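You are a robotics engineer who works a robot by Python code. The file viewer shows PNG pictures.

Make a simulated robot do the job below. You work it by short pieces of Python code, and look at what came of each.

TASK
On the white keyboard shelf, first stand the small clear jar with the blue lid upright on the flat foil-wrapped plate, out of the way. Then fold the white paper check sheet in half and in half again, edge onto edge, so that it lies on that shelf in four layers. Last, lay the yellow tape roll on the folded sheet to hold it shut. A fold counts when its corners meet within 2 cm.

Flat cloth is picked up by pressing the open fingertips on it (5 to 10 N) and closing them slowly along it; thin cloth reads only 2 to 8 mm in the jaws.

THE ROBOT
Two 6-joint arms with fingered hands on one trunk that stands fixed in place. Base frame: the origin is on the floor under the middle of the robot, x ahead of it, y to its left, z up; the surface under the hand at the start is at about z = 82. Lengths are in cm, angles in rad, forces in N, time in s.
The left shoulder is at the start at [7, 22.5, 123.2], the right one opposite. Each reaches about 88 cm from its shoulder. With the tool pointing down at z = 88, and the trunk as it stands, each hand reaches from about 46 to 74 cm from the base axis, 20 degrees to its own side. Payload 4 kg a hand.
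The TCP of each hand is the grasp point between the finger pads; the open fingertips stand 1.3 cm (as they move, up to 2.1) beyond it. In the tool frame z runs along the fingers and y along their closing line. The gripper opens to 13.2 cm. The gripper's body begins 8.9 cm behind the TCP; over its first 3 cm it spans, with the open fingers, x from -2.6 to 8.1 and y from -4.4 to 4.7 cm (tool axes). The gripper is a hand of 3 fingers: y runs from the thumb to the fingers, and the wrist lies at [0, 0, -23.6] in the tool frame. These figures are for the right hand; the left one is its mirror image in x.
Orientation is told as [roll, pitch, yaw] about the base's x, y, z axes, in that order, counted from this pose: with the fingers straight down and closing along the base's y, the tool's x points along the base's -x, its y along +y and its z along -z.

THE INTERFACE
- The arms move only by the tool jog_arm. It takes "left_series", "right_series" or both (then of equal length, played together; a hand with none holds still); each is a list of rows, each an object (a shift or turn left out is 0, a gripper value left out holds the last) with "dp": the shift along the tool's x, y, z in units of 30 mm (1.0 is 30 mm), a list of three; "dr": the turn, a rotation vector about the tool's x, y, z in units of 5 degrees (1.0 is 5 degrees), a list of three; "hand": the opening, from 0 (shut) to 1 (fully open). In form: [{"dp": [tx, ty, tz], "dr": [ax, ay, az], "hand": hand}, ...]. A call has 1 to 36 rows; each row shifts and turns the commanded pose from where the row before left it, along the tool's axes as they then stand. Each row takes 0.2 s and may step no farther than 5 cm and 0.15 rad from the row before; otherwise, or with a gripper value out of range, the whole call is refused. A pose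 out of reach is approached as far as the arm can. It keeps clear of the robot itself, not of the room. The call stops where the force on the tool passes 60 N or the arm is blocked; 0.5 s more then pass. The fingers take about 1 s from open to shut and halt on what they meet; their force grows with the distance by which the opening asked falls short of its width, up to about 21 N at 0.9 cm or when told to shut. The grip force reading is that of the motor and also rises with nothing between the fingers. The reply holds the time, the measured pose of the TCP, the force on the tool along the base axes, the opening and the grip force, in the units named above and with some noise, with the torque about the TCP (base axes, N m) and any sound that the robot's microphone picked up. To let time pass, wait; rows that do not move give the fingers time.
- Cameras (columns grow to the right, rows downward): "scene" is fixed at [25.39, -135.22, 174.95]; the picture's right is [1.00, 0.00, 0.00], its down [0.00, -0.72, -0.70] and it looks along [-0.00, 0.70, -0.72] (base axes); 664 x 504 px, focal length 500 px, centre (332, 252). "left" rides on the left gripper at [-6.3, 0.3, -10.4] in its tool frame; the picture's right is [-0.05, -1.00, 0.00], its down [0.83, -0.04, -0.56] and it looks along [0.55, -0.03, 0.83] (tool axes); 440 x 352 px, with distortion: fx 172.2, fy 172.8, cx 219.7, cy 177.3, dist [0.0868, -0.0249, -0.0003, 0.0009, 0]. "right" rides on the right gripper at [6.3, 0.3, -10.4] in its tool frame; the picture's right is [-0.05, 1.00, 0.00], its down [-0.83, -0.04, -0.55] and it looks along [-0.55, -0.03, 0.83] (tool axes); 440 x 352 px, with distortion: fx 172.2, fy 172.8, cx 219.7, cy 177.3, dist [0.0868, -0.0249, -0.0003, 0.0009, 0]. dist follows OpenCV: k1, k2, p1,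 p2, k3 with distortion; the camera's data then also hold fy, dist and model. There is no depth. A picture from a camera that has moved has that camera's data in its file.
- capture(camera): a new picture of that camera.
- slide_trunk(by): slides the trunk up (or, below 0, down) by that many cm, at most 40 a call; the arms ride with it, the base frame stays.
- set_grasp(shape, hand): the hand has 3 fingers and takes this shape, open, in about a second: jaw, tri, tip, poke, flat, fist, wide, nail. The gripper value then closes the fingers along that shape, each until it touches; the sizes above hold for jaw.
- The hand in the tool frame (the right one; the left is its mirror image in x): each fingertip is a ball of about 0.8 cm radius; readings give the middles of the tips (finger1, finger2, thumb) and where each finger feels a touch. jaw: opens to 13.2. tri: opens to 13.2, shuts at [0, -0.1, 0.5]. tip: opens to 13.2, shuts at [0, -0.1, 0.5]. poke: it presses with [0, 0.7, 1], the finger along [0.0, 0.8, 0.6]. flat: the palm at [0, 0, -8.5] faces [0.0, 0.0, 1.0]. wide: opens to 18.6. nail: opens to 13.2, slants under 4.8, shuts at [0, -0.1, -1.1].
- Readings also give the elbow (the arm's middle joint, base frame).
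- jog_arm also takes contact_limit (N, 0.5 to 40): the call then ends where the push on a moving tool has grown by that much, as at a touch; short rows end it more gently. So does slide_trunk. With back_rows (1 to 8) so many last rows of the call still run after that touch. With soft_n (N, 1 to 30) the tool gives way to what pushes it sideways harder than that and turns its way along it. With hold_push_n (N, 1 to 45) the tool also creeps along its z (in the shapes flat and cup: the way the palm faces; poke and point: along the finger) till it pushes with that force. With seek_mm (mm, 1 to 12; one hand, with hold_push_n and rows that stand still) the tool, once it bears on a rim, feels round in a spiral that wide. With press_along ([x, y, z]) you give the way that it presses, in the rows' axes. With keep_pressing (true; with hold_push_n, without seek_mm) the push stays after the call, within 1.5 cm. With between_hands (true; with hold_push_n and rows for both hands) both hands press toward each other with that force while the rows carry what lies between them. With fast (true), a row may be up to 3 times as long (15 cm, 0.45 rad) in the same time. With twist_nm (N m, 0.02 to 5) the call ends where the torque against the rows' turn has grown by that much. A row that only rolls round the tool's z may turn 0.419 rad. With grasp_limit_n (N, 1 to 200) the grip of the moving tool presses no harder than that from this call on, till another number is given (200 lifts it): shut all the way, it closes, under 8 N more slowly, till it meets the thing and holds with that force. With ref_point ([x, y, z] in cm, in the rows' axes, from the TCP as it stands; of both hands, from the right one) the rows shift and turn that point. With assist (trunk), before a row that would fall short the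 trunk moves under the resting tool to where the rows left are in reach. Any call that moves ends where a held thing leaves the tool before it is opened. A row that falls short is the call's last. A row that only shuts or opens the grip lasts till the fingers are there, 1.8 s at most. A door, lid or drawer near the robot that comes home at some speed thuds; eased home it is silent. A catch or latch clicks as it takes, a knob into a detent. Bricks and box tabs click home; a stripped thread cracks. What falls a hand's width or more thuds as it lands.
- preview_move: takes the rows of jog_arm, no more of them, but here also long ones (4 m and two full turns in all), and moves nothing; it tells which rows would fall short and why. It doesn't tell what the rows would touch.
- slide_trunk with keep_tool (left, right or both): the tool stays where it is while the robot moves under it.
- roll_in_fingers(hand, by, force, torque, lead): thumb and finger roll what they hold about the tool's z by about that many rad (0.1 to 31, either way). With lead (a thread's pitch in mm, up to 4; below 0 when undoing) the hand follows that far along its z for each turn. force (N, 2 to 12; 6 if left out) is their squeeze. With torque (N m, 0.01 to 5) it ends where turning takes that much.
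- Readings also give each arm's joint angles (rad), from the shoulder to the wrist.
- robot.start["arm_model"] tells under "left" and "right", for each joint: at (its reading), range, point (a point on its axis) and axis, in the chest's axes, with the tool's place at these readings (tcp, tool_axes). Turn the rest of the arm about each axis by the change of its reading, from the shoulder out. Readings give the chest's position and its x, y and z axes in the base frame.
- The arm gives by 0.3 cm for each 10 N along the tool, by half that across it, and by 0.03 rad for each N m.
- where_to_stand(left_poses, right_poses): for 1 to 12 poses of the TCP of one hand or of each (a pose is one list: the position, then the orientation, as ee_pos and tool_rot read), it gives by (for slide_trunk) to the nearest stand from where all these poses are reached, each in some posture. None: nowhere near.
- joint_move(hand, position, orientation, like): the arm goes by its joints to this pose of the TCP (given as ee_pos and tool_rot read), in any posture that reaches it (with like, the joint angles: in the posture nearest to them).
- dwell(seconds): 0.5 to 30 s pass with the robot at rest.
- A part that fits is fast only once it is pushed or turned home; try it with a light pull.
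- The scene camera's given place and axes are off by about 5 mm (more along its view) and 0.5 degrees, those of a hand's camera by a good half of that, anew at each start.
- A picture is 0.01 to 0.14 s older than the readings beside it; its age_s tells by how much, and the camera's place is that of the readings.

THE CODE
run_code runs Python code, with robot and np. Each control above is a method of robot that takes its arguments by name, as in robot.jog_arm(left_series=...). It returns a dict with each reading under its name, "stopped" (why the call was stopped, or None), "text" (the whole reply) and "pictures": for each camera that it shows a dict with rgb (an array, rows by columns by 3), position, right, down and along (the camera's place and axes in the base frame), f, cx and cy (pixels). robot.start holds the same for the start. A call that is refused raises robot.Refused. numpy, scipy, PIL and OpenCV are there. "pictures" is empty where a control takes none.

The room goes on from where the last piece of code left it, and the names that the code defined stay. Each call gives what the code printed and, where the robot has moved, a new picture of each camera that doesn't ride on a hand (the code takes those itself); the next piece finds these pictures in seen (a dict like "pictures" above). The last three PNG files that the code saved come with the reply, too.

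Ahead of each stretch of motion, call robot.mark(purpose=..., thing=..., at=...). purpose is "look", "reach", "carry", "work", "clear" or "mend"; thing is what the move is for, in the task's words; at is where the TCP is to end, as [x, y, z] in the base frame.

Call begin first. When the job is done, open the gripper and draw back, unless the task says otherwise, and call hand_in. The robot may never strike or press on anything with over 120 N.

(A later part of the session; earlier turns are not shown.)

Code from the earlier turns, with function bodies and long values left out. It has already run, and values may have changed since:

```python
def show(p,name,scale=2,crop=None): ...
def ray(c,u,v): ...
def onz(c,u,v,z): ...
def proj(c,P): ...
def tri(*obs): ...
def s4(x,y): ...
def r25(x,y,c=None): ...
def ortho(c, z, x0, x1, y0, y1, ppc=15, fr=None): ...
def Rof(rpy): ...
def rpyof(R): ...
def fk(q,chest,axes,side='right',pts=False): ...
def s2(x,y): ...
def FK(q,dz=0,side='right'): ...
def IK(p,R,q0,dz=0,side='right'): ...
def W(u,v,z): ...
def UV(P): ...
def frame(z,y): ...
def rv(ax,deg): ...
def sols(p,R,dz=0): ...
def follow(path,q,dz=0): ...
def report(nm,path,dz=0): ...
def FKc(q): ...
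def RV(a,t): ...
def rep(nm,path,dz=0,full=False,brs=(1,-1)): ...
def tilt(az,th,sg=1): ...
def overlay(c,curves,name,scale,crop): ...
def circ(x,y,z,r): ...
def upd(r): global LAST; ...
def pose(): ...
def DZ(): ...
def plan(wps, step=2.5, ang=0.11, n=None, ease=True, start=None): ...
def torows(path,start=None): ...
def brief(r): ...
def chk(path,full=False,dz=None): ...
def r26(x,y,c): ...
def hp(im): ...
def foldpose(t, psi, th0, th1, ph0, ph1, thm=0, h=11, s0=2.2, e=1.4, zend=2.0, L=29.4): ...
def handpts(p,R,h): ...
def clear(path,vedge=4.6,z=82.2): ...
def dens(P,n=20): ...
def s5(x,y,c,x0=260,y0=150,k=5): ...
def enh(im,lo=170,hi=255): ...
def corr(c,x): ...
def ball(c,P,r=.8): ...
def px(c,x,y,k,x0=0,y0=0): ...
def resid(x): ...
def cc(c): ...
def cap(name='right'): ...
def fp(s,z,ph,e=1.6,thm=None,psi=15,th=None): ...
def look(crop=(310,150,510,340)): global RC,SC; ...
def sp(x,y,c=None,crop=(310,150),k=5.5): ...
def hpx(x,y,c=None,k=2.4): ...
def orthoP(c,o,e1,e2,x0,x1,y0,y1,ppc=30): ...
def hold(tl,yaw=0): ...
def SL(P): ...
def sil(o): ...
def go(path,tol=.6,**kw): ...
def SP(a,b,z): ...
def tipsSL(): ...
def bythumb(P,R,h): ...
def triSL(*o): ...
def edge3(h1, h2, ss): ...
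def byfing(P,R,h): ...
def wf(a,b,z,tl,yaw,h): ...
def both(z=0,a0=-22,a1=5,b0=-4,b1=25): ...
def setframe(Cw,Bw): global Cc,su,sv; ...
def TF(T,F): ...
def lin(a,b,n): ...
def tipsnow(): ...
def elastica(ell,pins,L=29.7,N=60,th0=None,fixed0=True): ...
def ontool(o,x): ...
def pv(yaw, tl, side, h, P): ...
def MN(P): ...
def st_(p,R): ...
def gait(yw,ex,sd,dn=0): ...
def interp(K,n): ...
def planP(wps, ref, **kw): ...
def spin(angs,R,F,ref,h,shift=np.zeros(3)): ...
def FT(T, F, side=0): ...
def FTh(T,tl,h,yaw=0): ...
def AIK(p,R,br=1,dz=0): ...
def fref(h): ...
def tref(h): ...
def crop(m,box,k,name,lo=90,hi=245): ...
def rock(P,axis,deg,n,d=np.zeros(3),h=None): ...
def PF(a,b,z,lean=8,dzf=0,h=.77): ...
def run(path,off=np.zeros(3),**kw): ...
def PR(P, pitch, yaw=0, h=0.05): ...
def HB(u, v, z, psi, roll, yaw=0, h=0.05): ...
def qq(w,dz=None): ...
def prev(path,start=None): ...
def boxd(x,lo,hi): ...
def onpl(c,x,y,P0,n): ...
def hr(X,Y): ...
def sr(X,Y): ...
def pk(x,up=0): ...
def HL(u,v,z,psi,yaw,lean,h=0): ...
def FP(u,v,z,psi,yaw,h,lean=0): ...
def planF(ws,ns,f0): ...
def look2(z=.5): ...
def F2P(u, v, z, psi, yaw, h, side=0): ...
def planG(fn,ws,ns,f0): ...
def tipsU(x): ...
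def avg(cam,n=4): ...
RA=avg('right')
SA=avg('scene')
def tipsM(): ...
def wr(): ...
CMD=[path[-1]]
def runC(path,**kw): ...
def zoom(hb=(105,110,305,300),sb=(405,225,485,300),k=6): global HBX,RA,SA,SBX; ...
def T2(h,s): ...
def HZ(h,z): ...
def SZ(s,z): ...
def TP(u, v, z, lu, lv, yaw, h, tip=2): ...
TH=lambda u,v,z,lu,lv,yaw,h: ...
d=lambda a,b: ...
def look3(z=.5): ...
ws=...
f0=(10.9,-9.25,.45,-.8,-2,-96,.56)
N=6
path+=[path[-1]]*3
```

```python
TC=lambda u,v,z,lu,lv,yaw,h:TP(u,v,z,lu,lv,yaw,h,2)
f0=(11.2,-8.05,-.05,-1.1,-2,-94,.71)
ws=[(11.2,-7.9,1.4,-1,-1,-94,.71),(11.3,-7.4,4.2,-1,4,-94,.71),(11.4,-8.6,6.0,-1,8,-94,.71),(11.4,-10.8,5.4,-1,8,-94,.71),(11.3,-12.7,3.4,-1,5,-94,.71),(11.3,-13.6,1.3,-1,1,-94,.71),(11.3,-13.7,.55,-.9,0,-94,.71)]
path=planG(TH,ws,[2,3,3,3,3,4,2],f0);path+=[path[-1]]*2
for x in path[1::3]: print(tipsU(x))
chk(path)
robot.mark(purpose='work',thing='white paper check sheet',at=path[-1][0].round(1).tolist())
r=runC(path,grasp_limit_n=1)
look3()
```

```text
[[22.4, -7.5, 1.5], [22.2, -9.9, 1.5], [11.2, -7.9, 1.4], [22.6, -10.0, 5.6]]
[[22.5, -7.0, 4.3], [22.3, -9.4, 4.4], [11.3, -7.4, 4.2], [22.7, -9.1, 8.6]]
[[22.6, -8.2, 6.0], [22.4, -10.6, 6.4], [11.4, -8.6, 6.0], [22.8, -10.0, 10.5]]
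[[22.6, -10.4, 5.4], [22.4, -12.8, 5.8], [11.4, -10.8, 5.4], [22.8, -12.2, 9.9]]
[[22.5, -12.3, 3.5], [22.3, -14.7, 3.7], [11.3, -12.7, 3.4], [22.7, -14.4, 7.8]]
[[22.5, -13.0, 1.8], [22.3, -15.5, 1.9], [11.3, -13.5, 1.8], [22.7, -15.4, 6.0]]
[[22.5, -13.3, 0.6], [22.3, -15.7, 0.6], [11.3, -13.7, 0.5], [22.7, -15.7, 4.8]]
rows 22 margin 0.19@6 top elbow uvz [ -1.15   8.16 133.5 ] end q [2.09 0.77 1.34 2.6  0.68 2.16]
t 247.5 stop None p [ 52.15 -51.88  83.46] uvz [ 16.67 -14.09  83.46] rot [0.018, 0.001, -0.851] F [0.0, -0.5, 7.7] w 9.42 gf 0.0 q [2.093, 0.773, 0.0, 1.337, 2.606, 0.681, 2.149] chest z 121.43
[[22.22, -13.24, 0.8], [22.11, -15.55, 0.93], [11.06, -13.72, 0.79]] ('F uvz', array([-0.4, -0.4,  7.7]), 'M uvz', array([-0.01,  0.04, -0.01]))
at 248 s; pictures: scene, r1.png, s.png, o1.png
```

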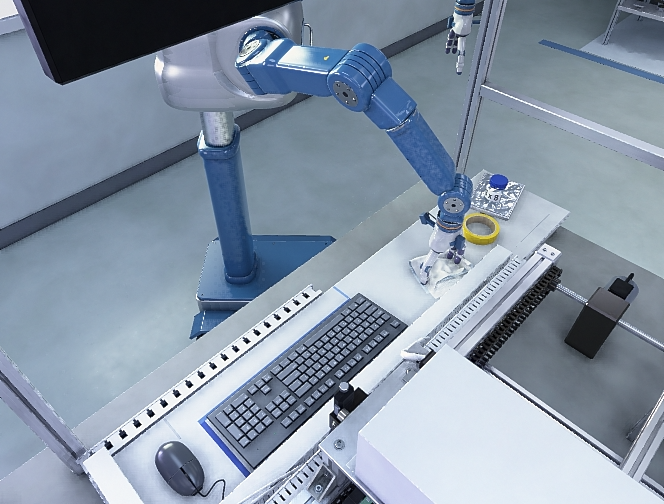

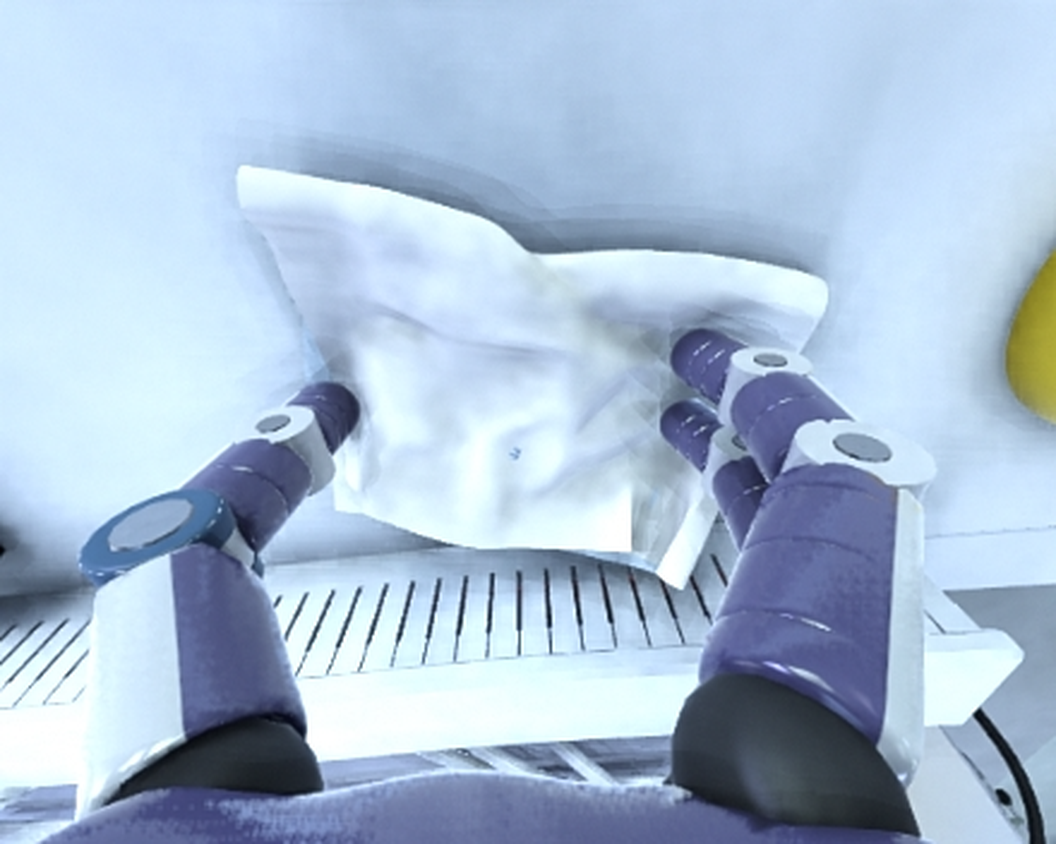

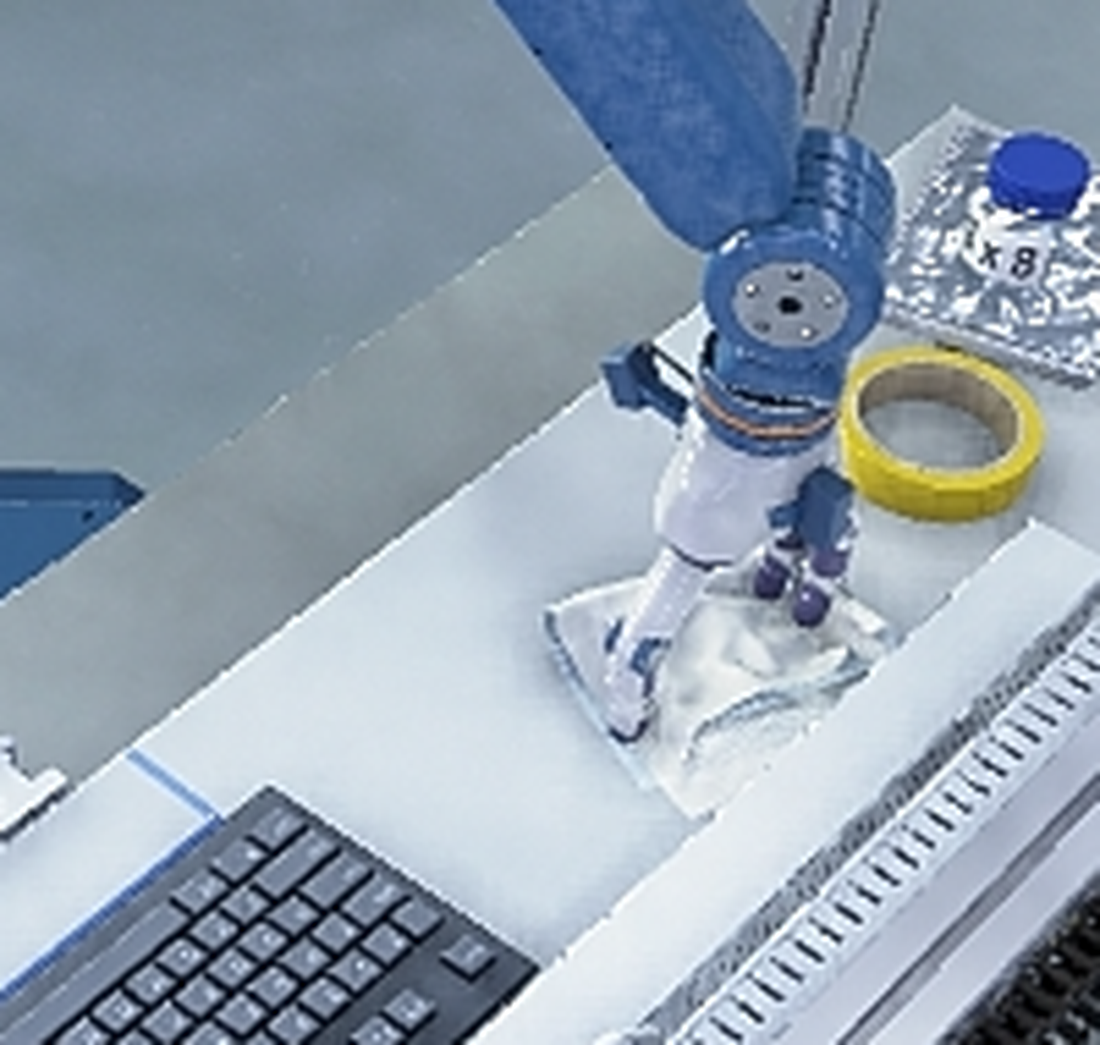

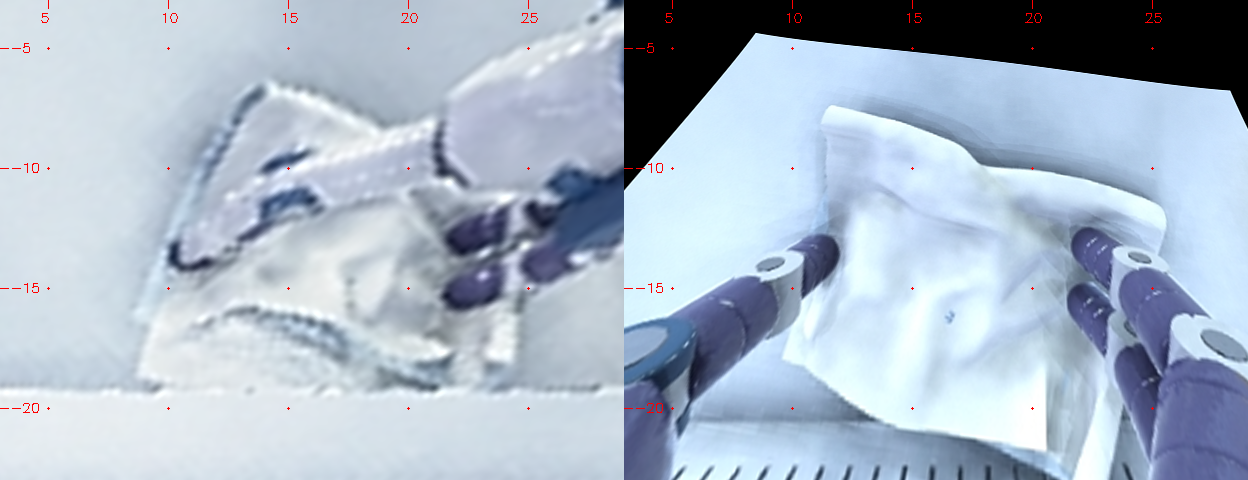

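```python
zoom(hb=(90,60,350,255),sb=(402,240,482,308),k=5)
crop(RA['m'],(115,130,215,245),9,'c3.png',170,255)
crop(SA['m'],(402,240,482,308),13,'c2.png',150,255)
```

```text
at 248 s; pictures: c1.png, c3.png, c2.png
```

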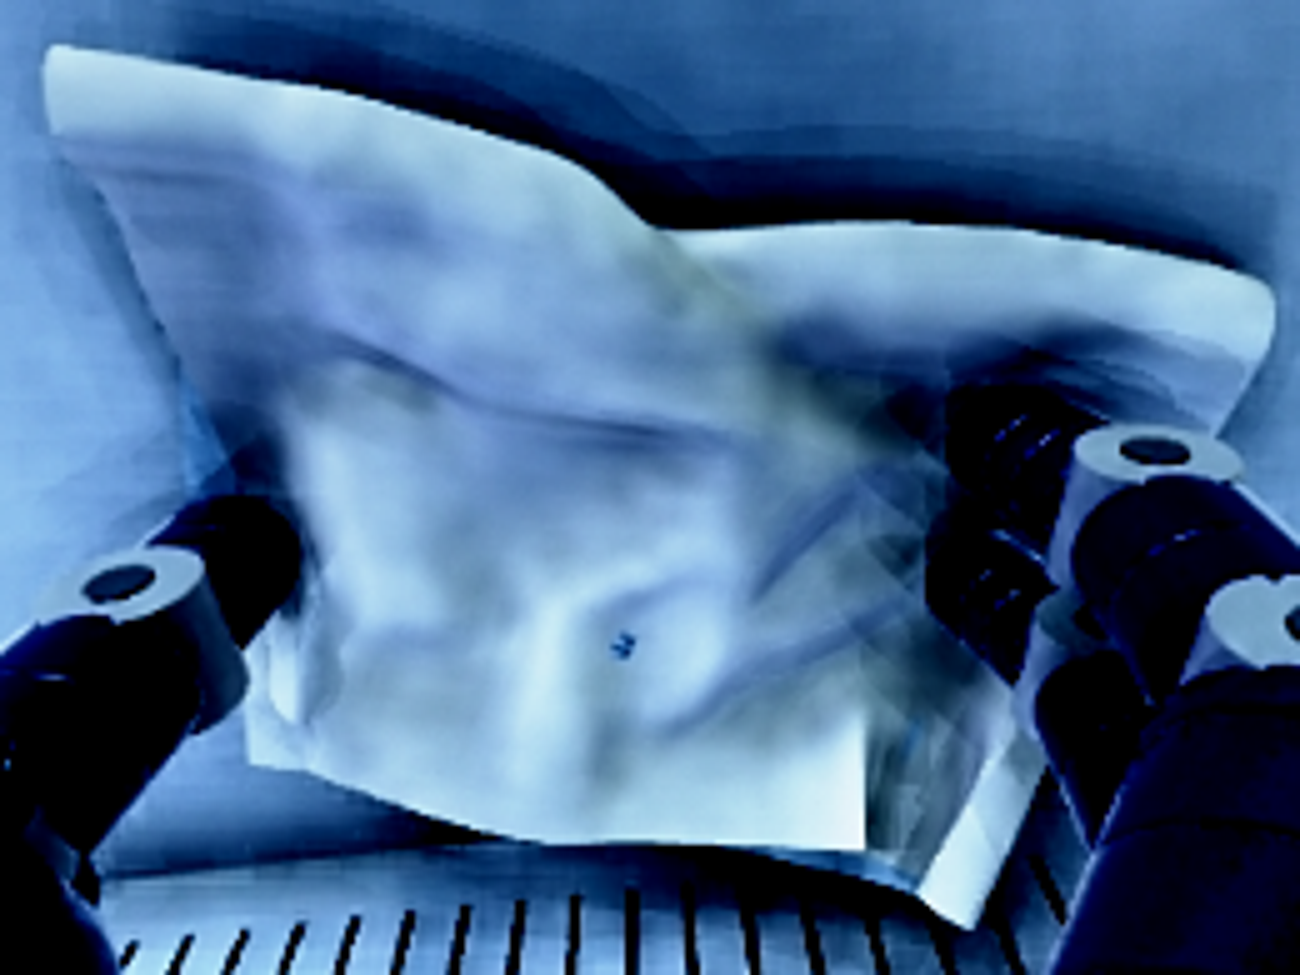

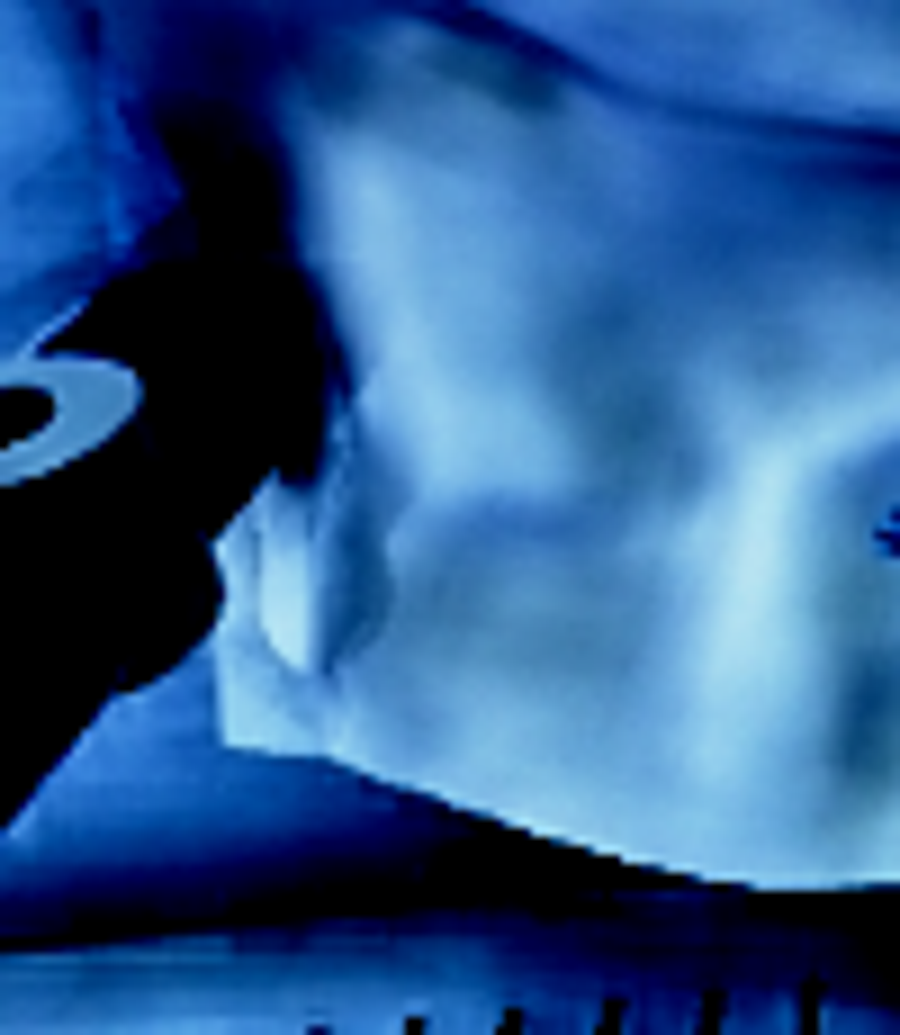

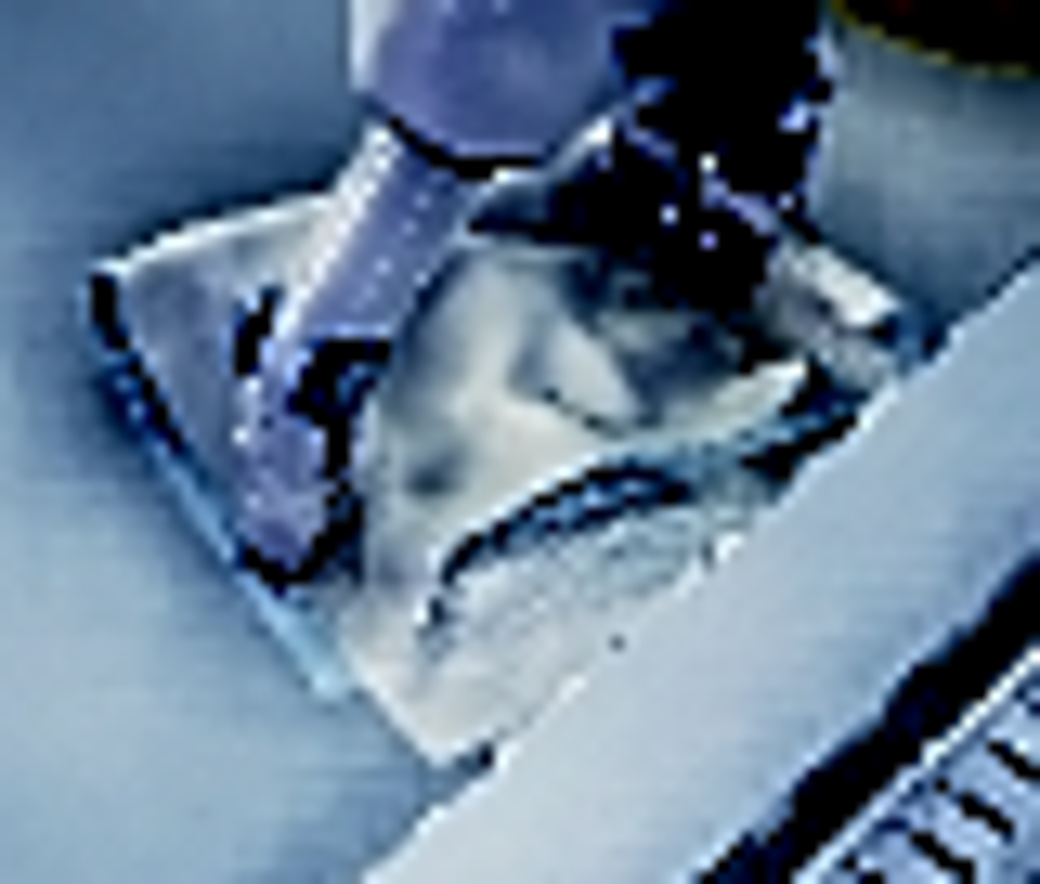

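```python
P={}
for n,h,s in [('kink',(52,50),(100,268)),('Dp',(250,763),(440,768)),('A',(298,722),(430,640)),('A2',(298,722),(400,640)),('flaprim',(863,848),(805,362)),('rimfar',(970,928),(895,320)),('edge mid',(540,842),(610,460)),('spot',(625,647),(552,395))]:
    P[n]=T2(h,s);print(n,P[n])
for s in [(325,695),(440,768),(430,640),(895,320),(900,375)]:
    print(s,[SZ(s,z).tolist() for z in (0,.5,1,2)])
for h in [(250,763),(298,722),(1272,300),(660,230),(560,160),(52,50)]:
    print(h,[HZ(h,z).tolist() for z in (0,1,2,3)])
```

```text
kink (array([12.6, -7.4,  2.3]), 0.01)
Dp (array([  9.1, -18.5,  -0.1]), 0.01)
A (array([ 10.9, -16.9,   0.7]), 0.03)
A2 (array([ 10.7, -16.7,   0.7]), 0.3)
flaprim (array([ 19.9, -18.6,   2.8]), 0.18)
rimfar (array([ 21.2, -19.5,   3.7]), 0.2)
edge mid (array([ 15. , -17.6,   3.1]), 0.16)
spot (array([ 16.7, -15.3,   1.7]), 0.07)
(325, 695) [[9.0, -16.0], [8.6, -16.2], [8.2, -16.4], [7.5, -16.8]]
(440, 768) [[9.1, -18.5], [8.7, -18.7], [8.3, -18.9], [7.6, -19.3]]
(430, 640) [[11.4, -16.6], [11.0, -16.8], [10.6, -17.0], [9.8, -17.4]]
(895, 320) [[24.4, -18.1], [23.9, -18.3], [23.4, -18.5], [22.5, -18.9]]
(900, 375) [[23.2, -19.0], [22.7, -19.2], [22.3, -19.4], [21.4, -19.7]]
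(250, 763) [[9.2, -18.4], [10.0, -17.5], [10.7, -16.6], [11.4, -15.6]]
(298, 722) [[10.4, -17.5], [11.1, -16.7], [11.7, -15.8], [12.3, -15.0]]
(1272, 300) [[25.8, -12.0], [25.1, -11.6], [24.5, -11.2], [23.8, -10.9]]
(660, 230) [[17.9, -10.0], [17.9, -9.8], [17.9, -9.6], [17.9, -9.4]]
(560, 160) [[16.8, -9.1], [16.9, -8.9], [17.0, -8.8], [17.1, -8.7]]
(52, 50) [[11.3, -7.4], [11.9, -7.4], [12.4, -7.4], [13.0, -7.4]]
at 248 s; pictures: none, as the robot has not moved
```

```python
FB=lambda u,v,z,lu,lv,yaw,h:TP(u,v,z,lu,lv,yaw,h,4)
c=UV(CMD[0][0])-[0,0,82.15];print(c)
f0=(c[0],c[1],c[2],-.9,0,-94,.71)
ws=[(c[0],c[1]+.3,3.2,-.9,2,-94,.71),(17.6,-11.6,6.0,0,5,-92,.62),(19.6,-9.0,6.4,1,4,-88,.36),(20.8,-8.6,6.0,1,2,-85,.14)]
path=planG(FB,ws,[3,4,4,4],f0);path+=[path[-1]]*2
for x in path[1::3]: print(tipsU(x))
chk(path)
robot.mark(purpose='reach',thing='white paper check sheet',at=path[-1][0].round(1).tolist())
r=runC(path,grasp_limit_n=3)
look3(1)
```

```text
[ 16.89 -14.09   1.06]
[[22.5, -13.1, 2.0], [22.3, -15.6, 2.1], [11.3, -13.6, 2.0], [22.7, -15.5, 6.2]]
[[22.5, -12.0, 4.3], [22.3, -14.5, 4.5], [11.7, -12.6, 4.4], [22.9, -14.2, 8.6]]
[[22.6, -9.8, 5.5], [22.5, -12.2, 5.7], [13.3, -10.8, 5.8], [23.5, -11.9, 9.8]]
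[[22.7, -7.7, 5.7], [22.8, -10.1, 5.9], [16.3, -9.1, 6.0], [24.4, -9.8, 10.0]]
[[22.5, -7.3, 5.6], [22.7, -9.7, 5.7], [18.4, -8.8, 5.8], [24.8, -9.4, 9.7]]
[[22.4, -7.3, 5.4], [22.6, -9.7, 5.5], [19.0, -8.8, 5.6], [24.9, -9.3, 9.6]]
rows 17 margin 0.31@0 top elbow uvz [  5.16   7.84 135.33] end q [2.32 0.73 1.65 2.29 0.67 2.4 ]
t 251.4 stop None p [ 50.87 -45.22  88.05] uvz [20.47 -8.48 88.05] rot [-0.025, -0.028, -0.688] F [0.0, 0.1, -0.8] w 2.19 gf 3.4 q [2.318, 0.726, 0.0, 1.649, 2.288, 0.668, 2.395] chest z 121.63
[[22.11, -7.05, 5.36], [22.37, -9.51, 5.4], [18.74, -8.65, 5.61]] ('F uvz', array([ 0.1,  0.1, -0.8]), 'M uvz', array([-0.01,  0.02, -0.01]))
at 251 s; pictures: scene, r1.png, s.png, o1.png
```

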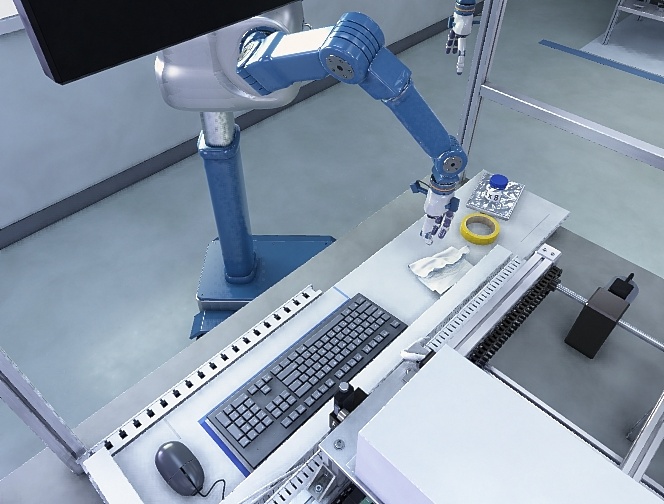

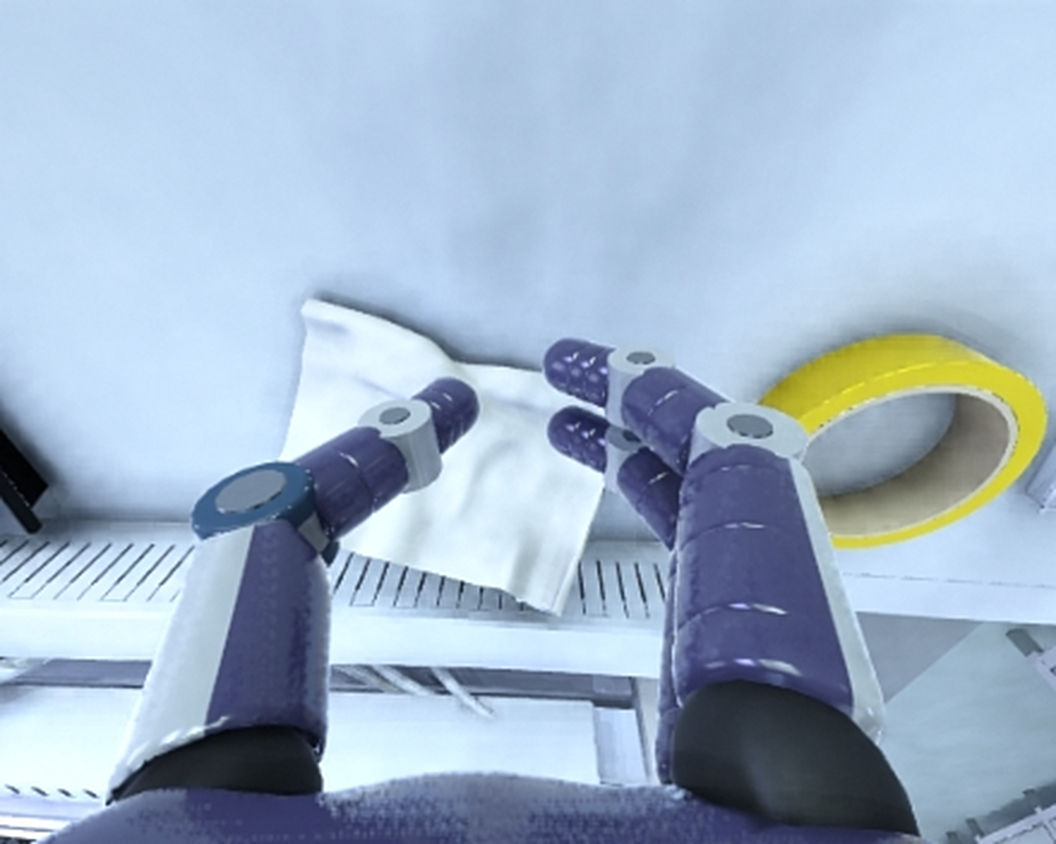

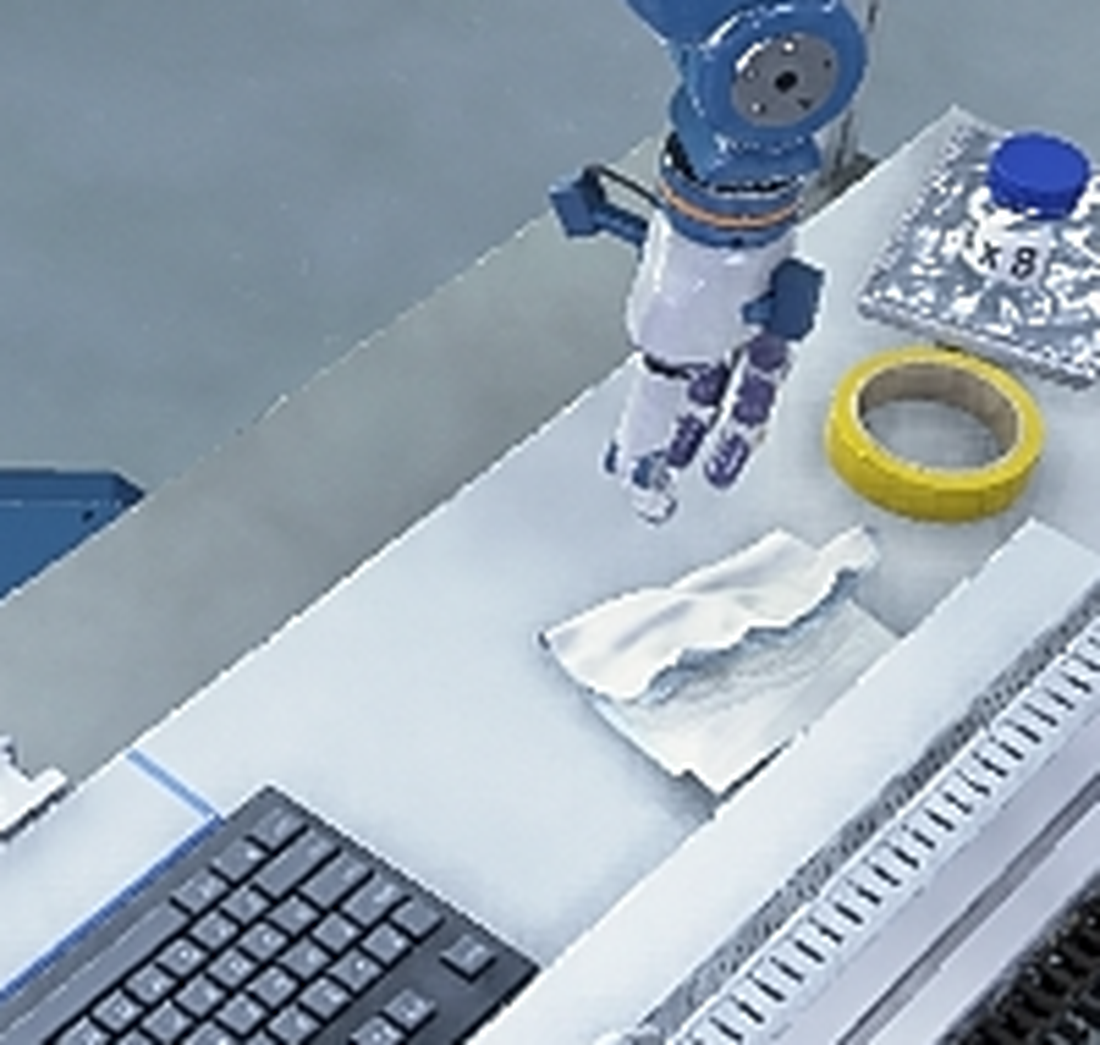

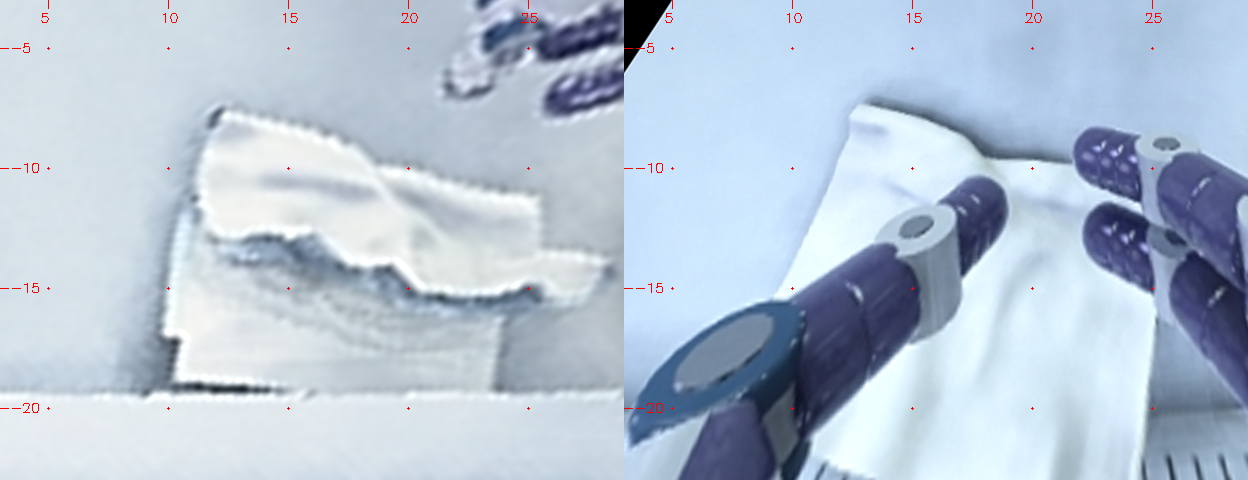

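```python
G2=lambda u,v,z,lu,lv,yaw,h:TP(u,v,z,lu,lv,yaw,h,1)
t=tipsU(CMD[0])[1];f0=(t[0],t[1],t[2],1,2,-85,.14)
ws=[(23.5,-11.6,3.0,-1,0,-83,.14),(23.75,-12.4,1.3,-2,-2,-82.7,.14),(23.75,-12.5,.4,-2,-2,-82.7,.14)]
path=planG(G2,ws,[4,4,3],f0);path+=[path[-1]]*2
for x in path[1::3]: print(tipsU(x))
chk(path)
robot.mark(purpose='work',thing='white paper check sheet',at=path[-1][0].round(1).tolist())
r=runC(path,grasp_limit_n=1)
look3(.5)
```

```text
[[22.9, -8.4, 4.1], [23.2, -10.8, 4.1], [19.5, -10.0, 4.2], [25.4, -10.5, 8.3]]
[[23.3, -9.5, 2.5], [23.6, -11.9, 2.5], [19.9, -11.1, 2.5], [25.7, -11.6, 6.7]]
[[23.4, -10.0, 1.4], [23.7, -12.4, 1.3], [20.1, -11.6, 1.3], [25.8, -12.3, 5.5]]
[[23.4, -10.1, 0.5], [23.7, -12.5, 0.4], [20.1, -11.7, 0.4], [25.8, -12.4, 4.6]]
rows 13 margin 0.12@10 top elbow uvz [  7.03   7.39 134.72] end q [2.06 0.65 1.37 2.74 0.65 1.96]
t 254.3 stop None p [ 53.75 -46.49  83.57] uvz [ 21.61 -11.41  83.57] rot [0.031, 0.027, -0.651] F [-1.6, 1.0, 9.9] w 2.1 gf 0.8 q [2.073, 0.654, 0.0, 1.377, 2.721, 0.661, 1.972] chest z 121.59
[[23.04, -10.02, 1.02], [23.45, -12.37, 1.02], [19.92, -11.68, 1.12]] ('F uvz', array([-0.4,  1.8,  9.9]), 'M uvz', array([-0.04,  0.12, -0.04]))
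at 254 s; pictures: scene, r1.png, s.png, o1.png
```

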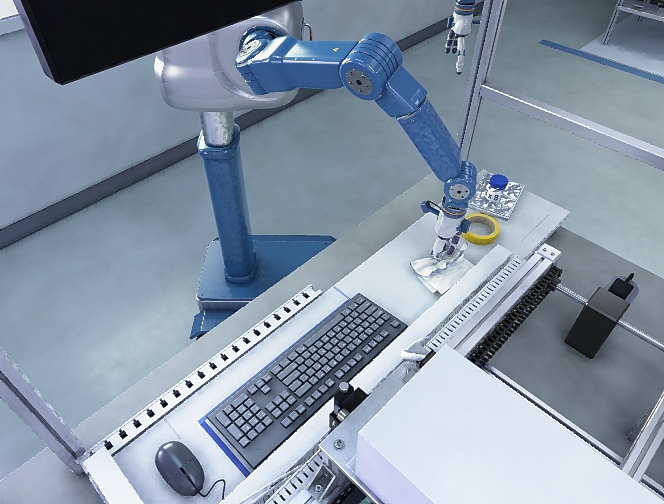

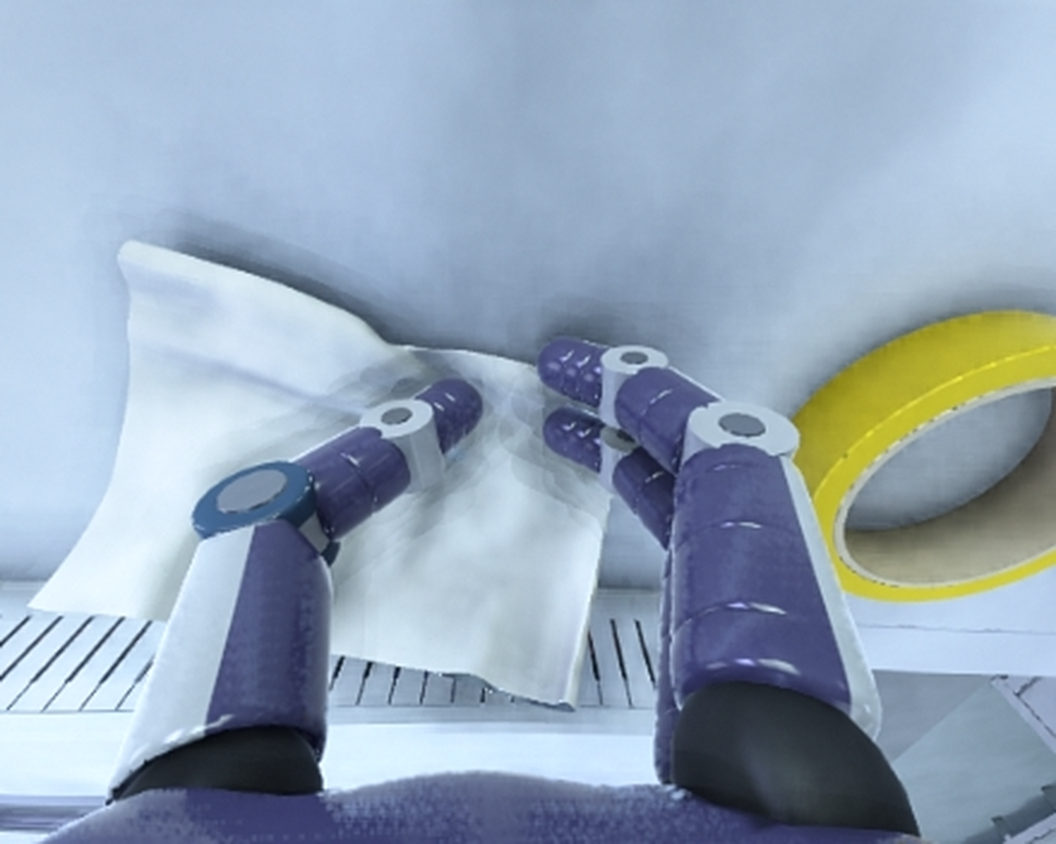

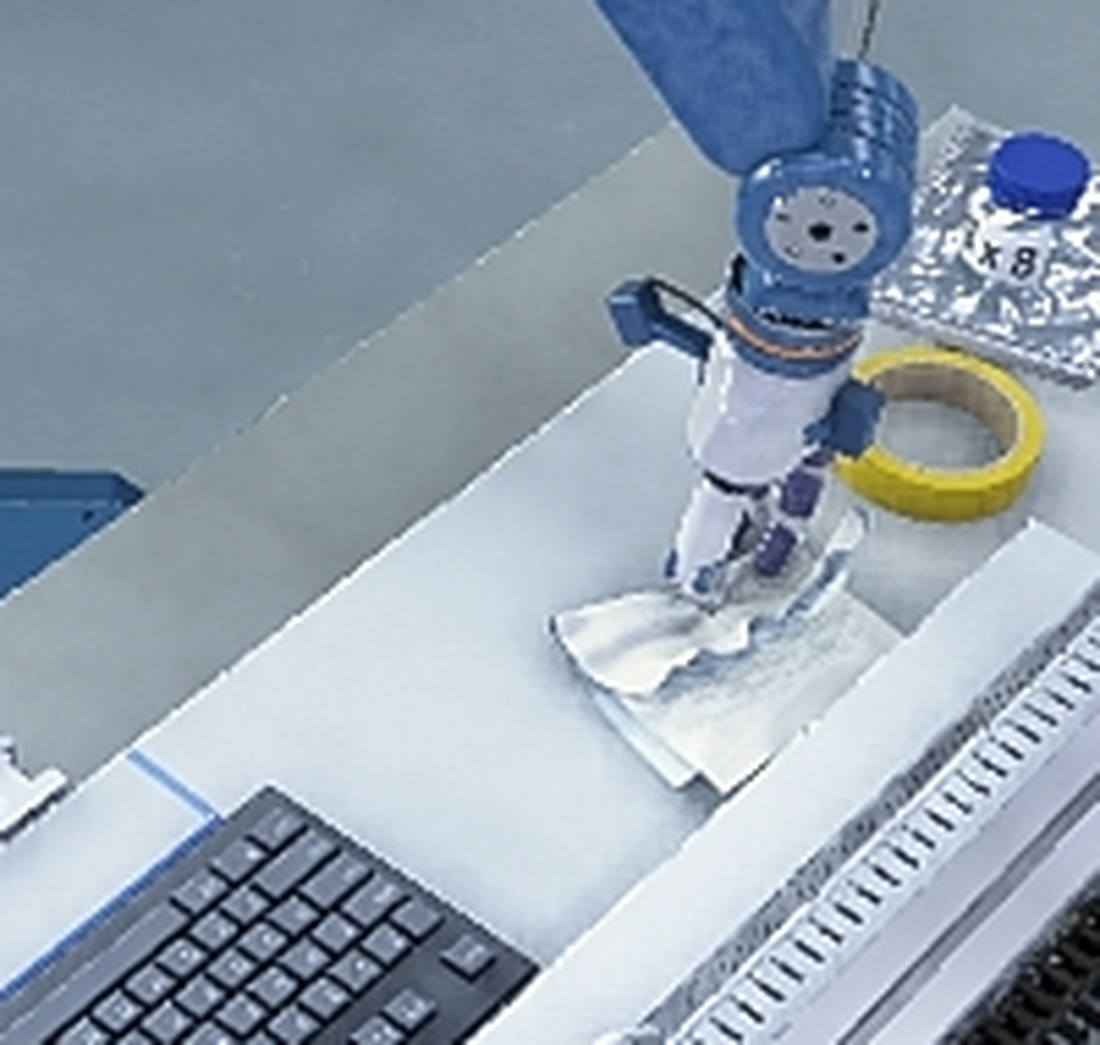

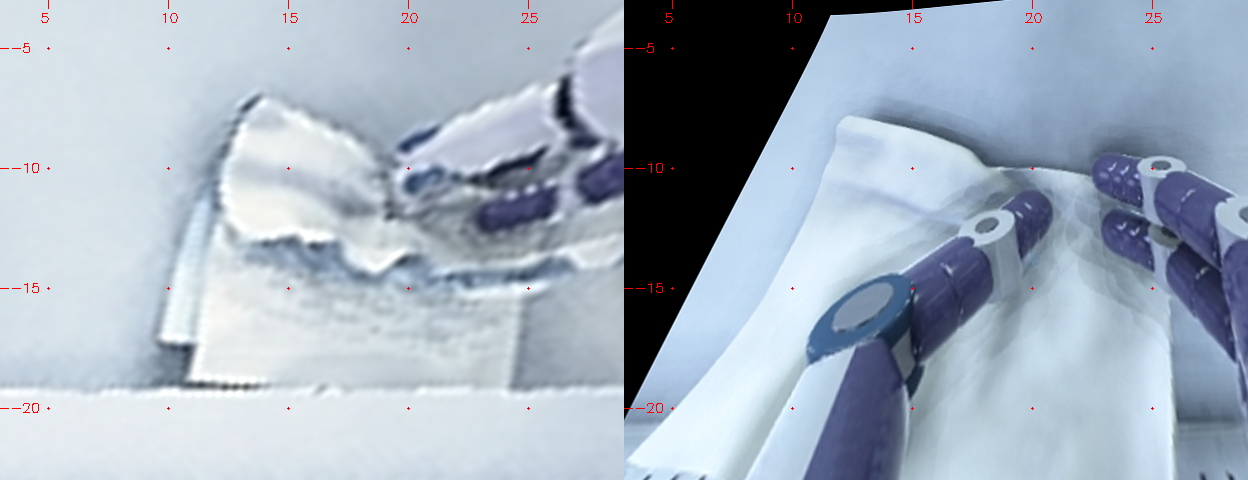

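```python
def iron(u,v,zf,zt,ang,h,lv=-2):
    # f2 at (u,v,zf); thumb at height zt on the line of direction ang (deg, thumb->f2)
    y=h*13.2+1.72;yaw=-90+ang+np.degrees(np.arctan2(1.22,y));lu=0
    for _ in range(4):
        x=G2(u,v,zf,lu,lv,yaw,h);z=(x[0]+x[1]@np.array([0,-h*6.6-.92,.42]))[2]-82.15;lu+=np.degrees((zt-z)/y)
    return G2(u,v,zf,lu,lv,yaw,h)
path=planG(iron,[(23.75,-12.5,.05,.3,-11.6,.14)],[3],(23.75,-12.5,.4,.4,-11.6,.14))
for t in np.linspace(0,1,9)[1:]: path.append(iron(23.75,-12.5+1.0*t,.05,.3-.1*t,-11.6+2*t,.14+.32*t))
path+=[path[-1]]*2
for x in path[2::3]: print(tipsU(x))
chk(path)
r=runC(path,grasp_limit_n=1)
look3(.5)
```

```text
[[23.4, -10.1, 0.1], [23.7, -12.5, 0.0], [20.1, -11.7, 0.3], [26.1, -12.4, 4.1]]
[[23.6, -9.7, 0.1], [23.7, -12.1, 0.0], [18.6, -11.1, 0.3], [25.7, -12.2, 4.1]]
[[23.7, -9.3, 0.1], [23.7, -11.7, 0.0], [17.0, -10.6, 0.2], [25.3, -11.9, 4.2]]
[[23.8, -9.1, 0.1], [23.7, -11.5, 0.0], [16.0, -10.2, 0.2], [25.0, -11.7, 4.2]]
rows 13 margin 0.13@0 top elbow uvz [  9.04   6.06 130.96] end q [2.1  0.69 1.45 2.6  0.64 2.2 ]
t 257.4 stop None p [ 51.63 -46.95  83.43] uvz [ 19.78 -10.24  83.43] rot [0.001, 0.033, -0.793] F [0.0, 1.2, 12.5] w 6.62 gf 0.1 q [2.119, 0.7, 0.0, 1.454, 2.587, 0.648, 2.204] chest z 121.59
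[[24.08, -9.04, 0.8], [23.41, -11.38, 0.81], [15.57, -10.1, 0.84]] ('F uvz', array([ 0.8,  0.8, 12.5]), 'M uvz', array([-0.06,  0.04,  0.02]))
at 258 s; pictures: scene, r1.png, s.png, o1.png
```

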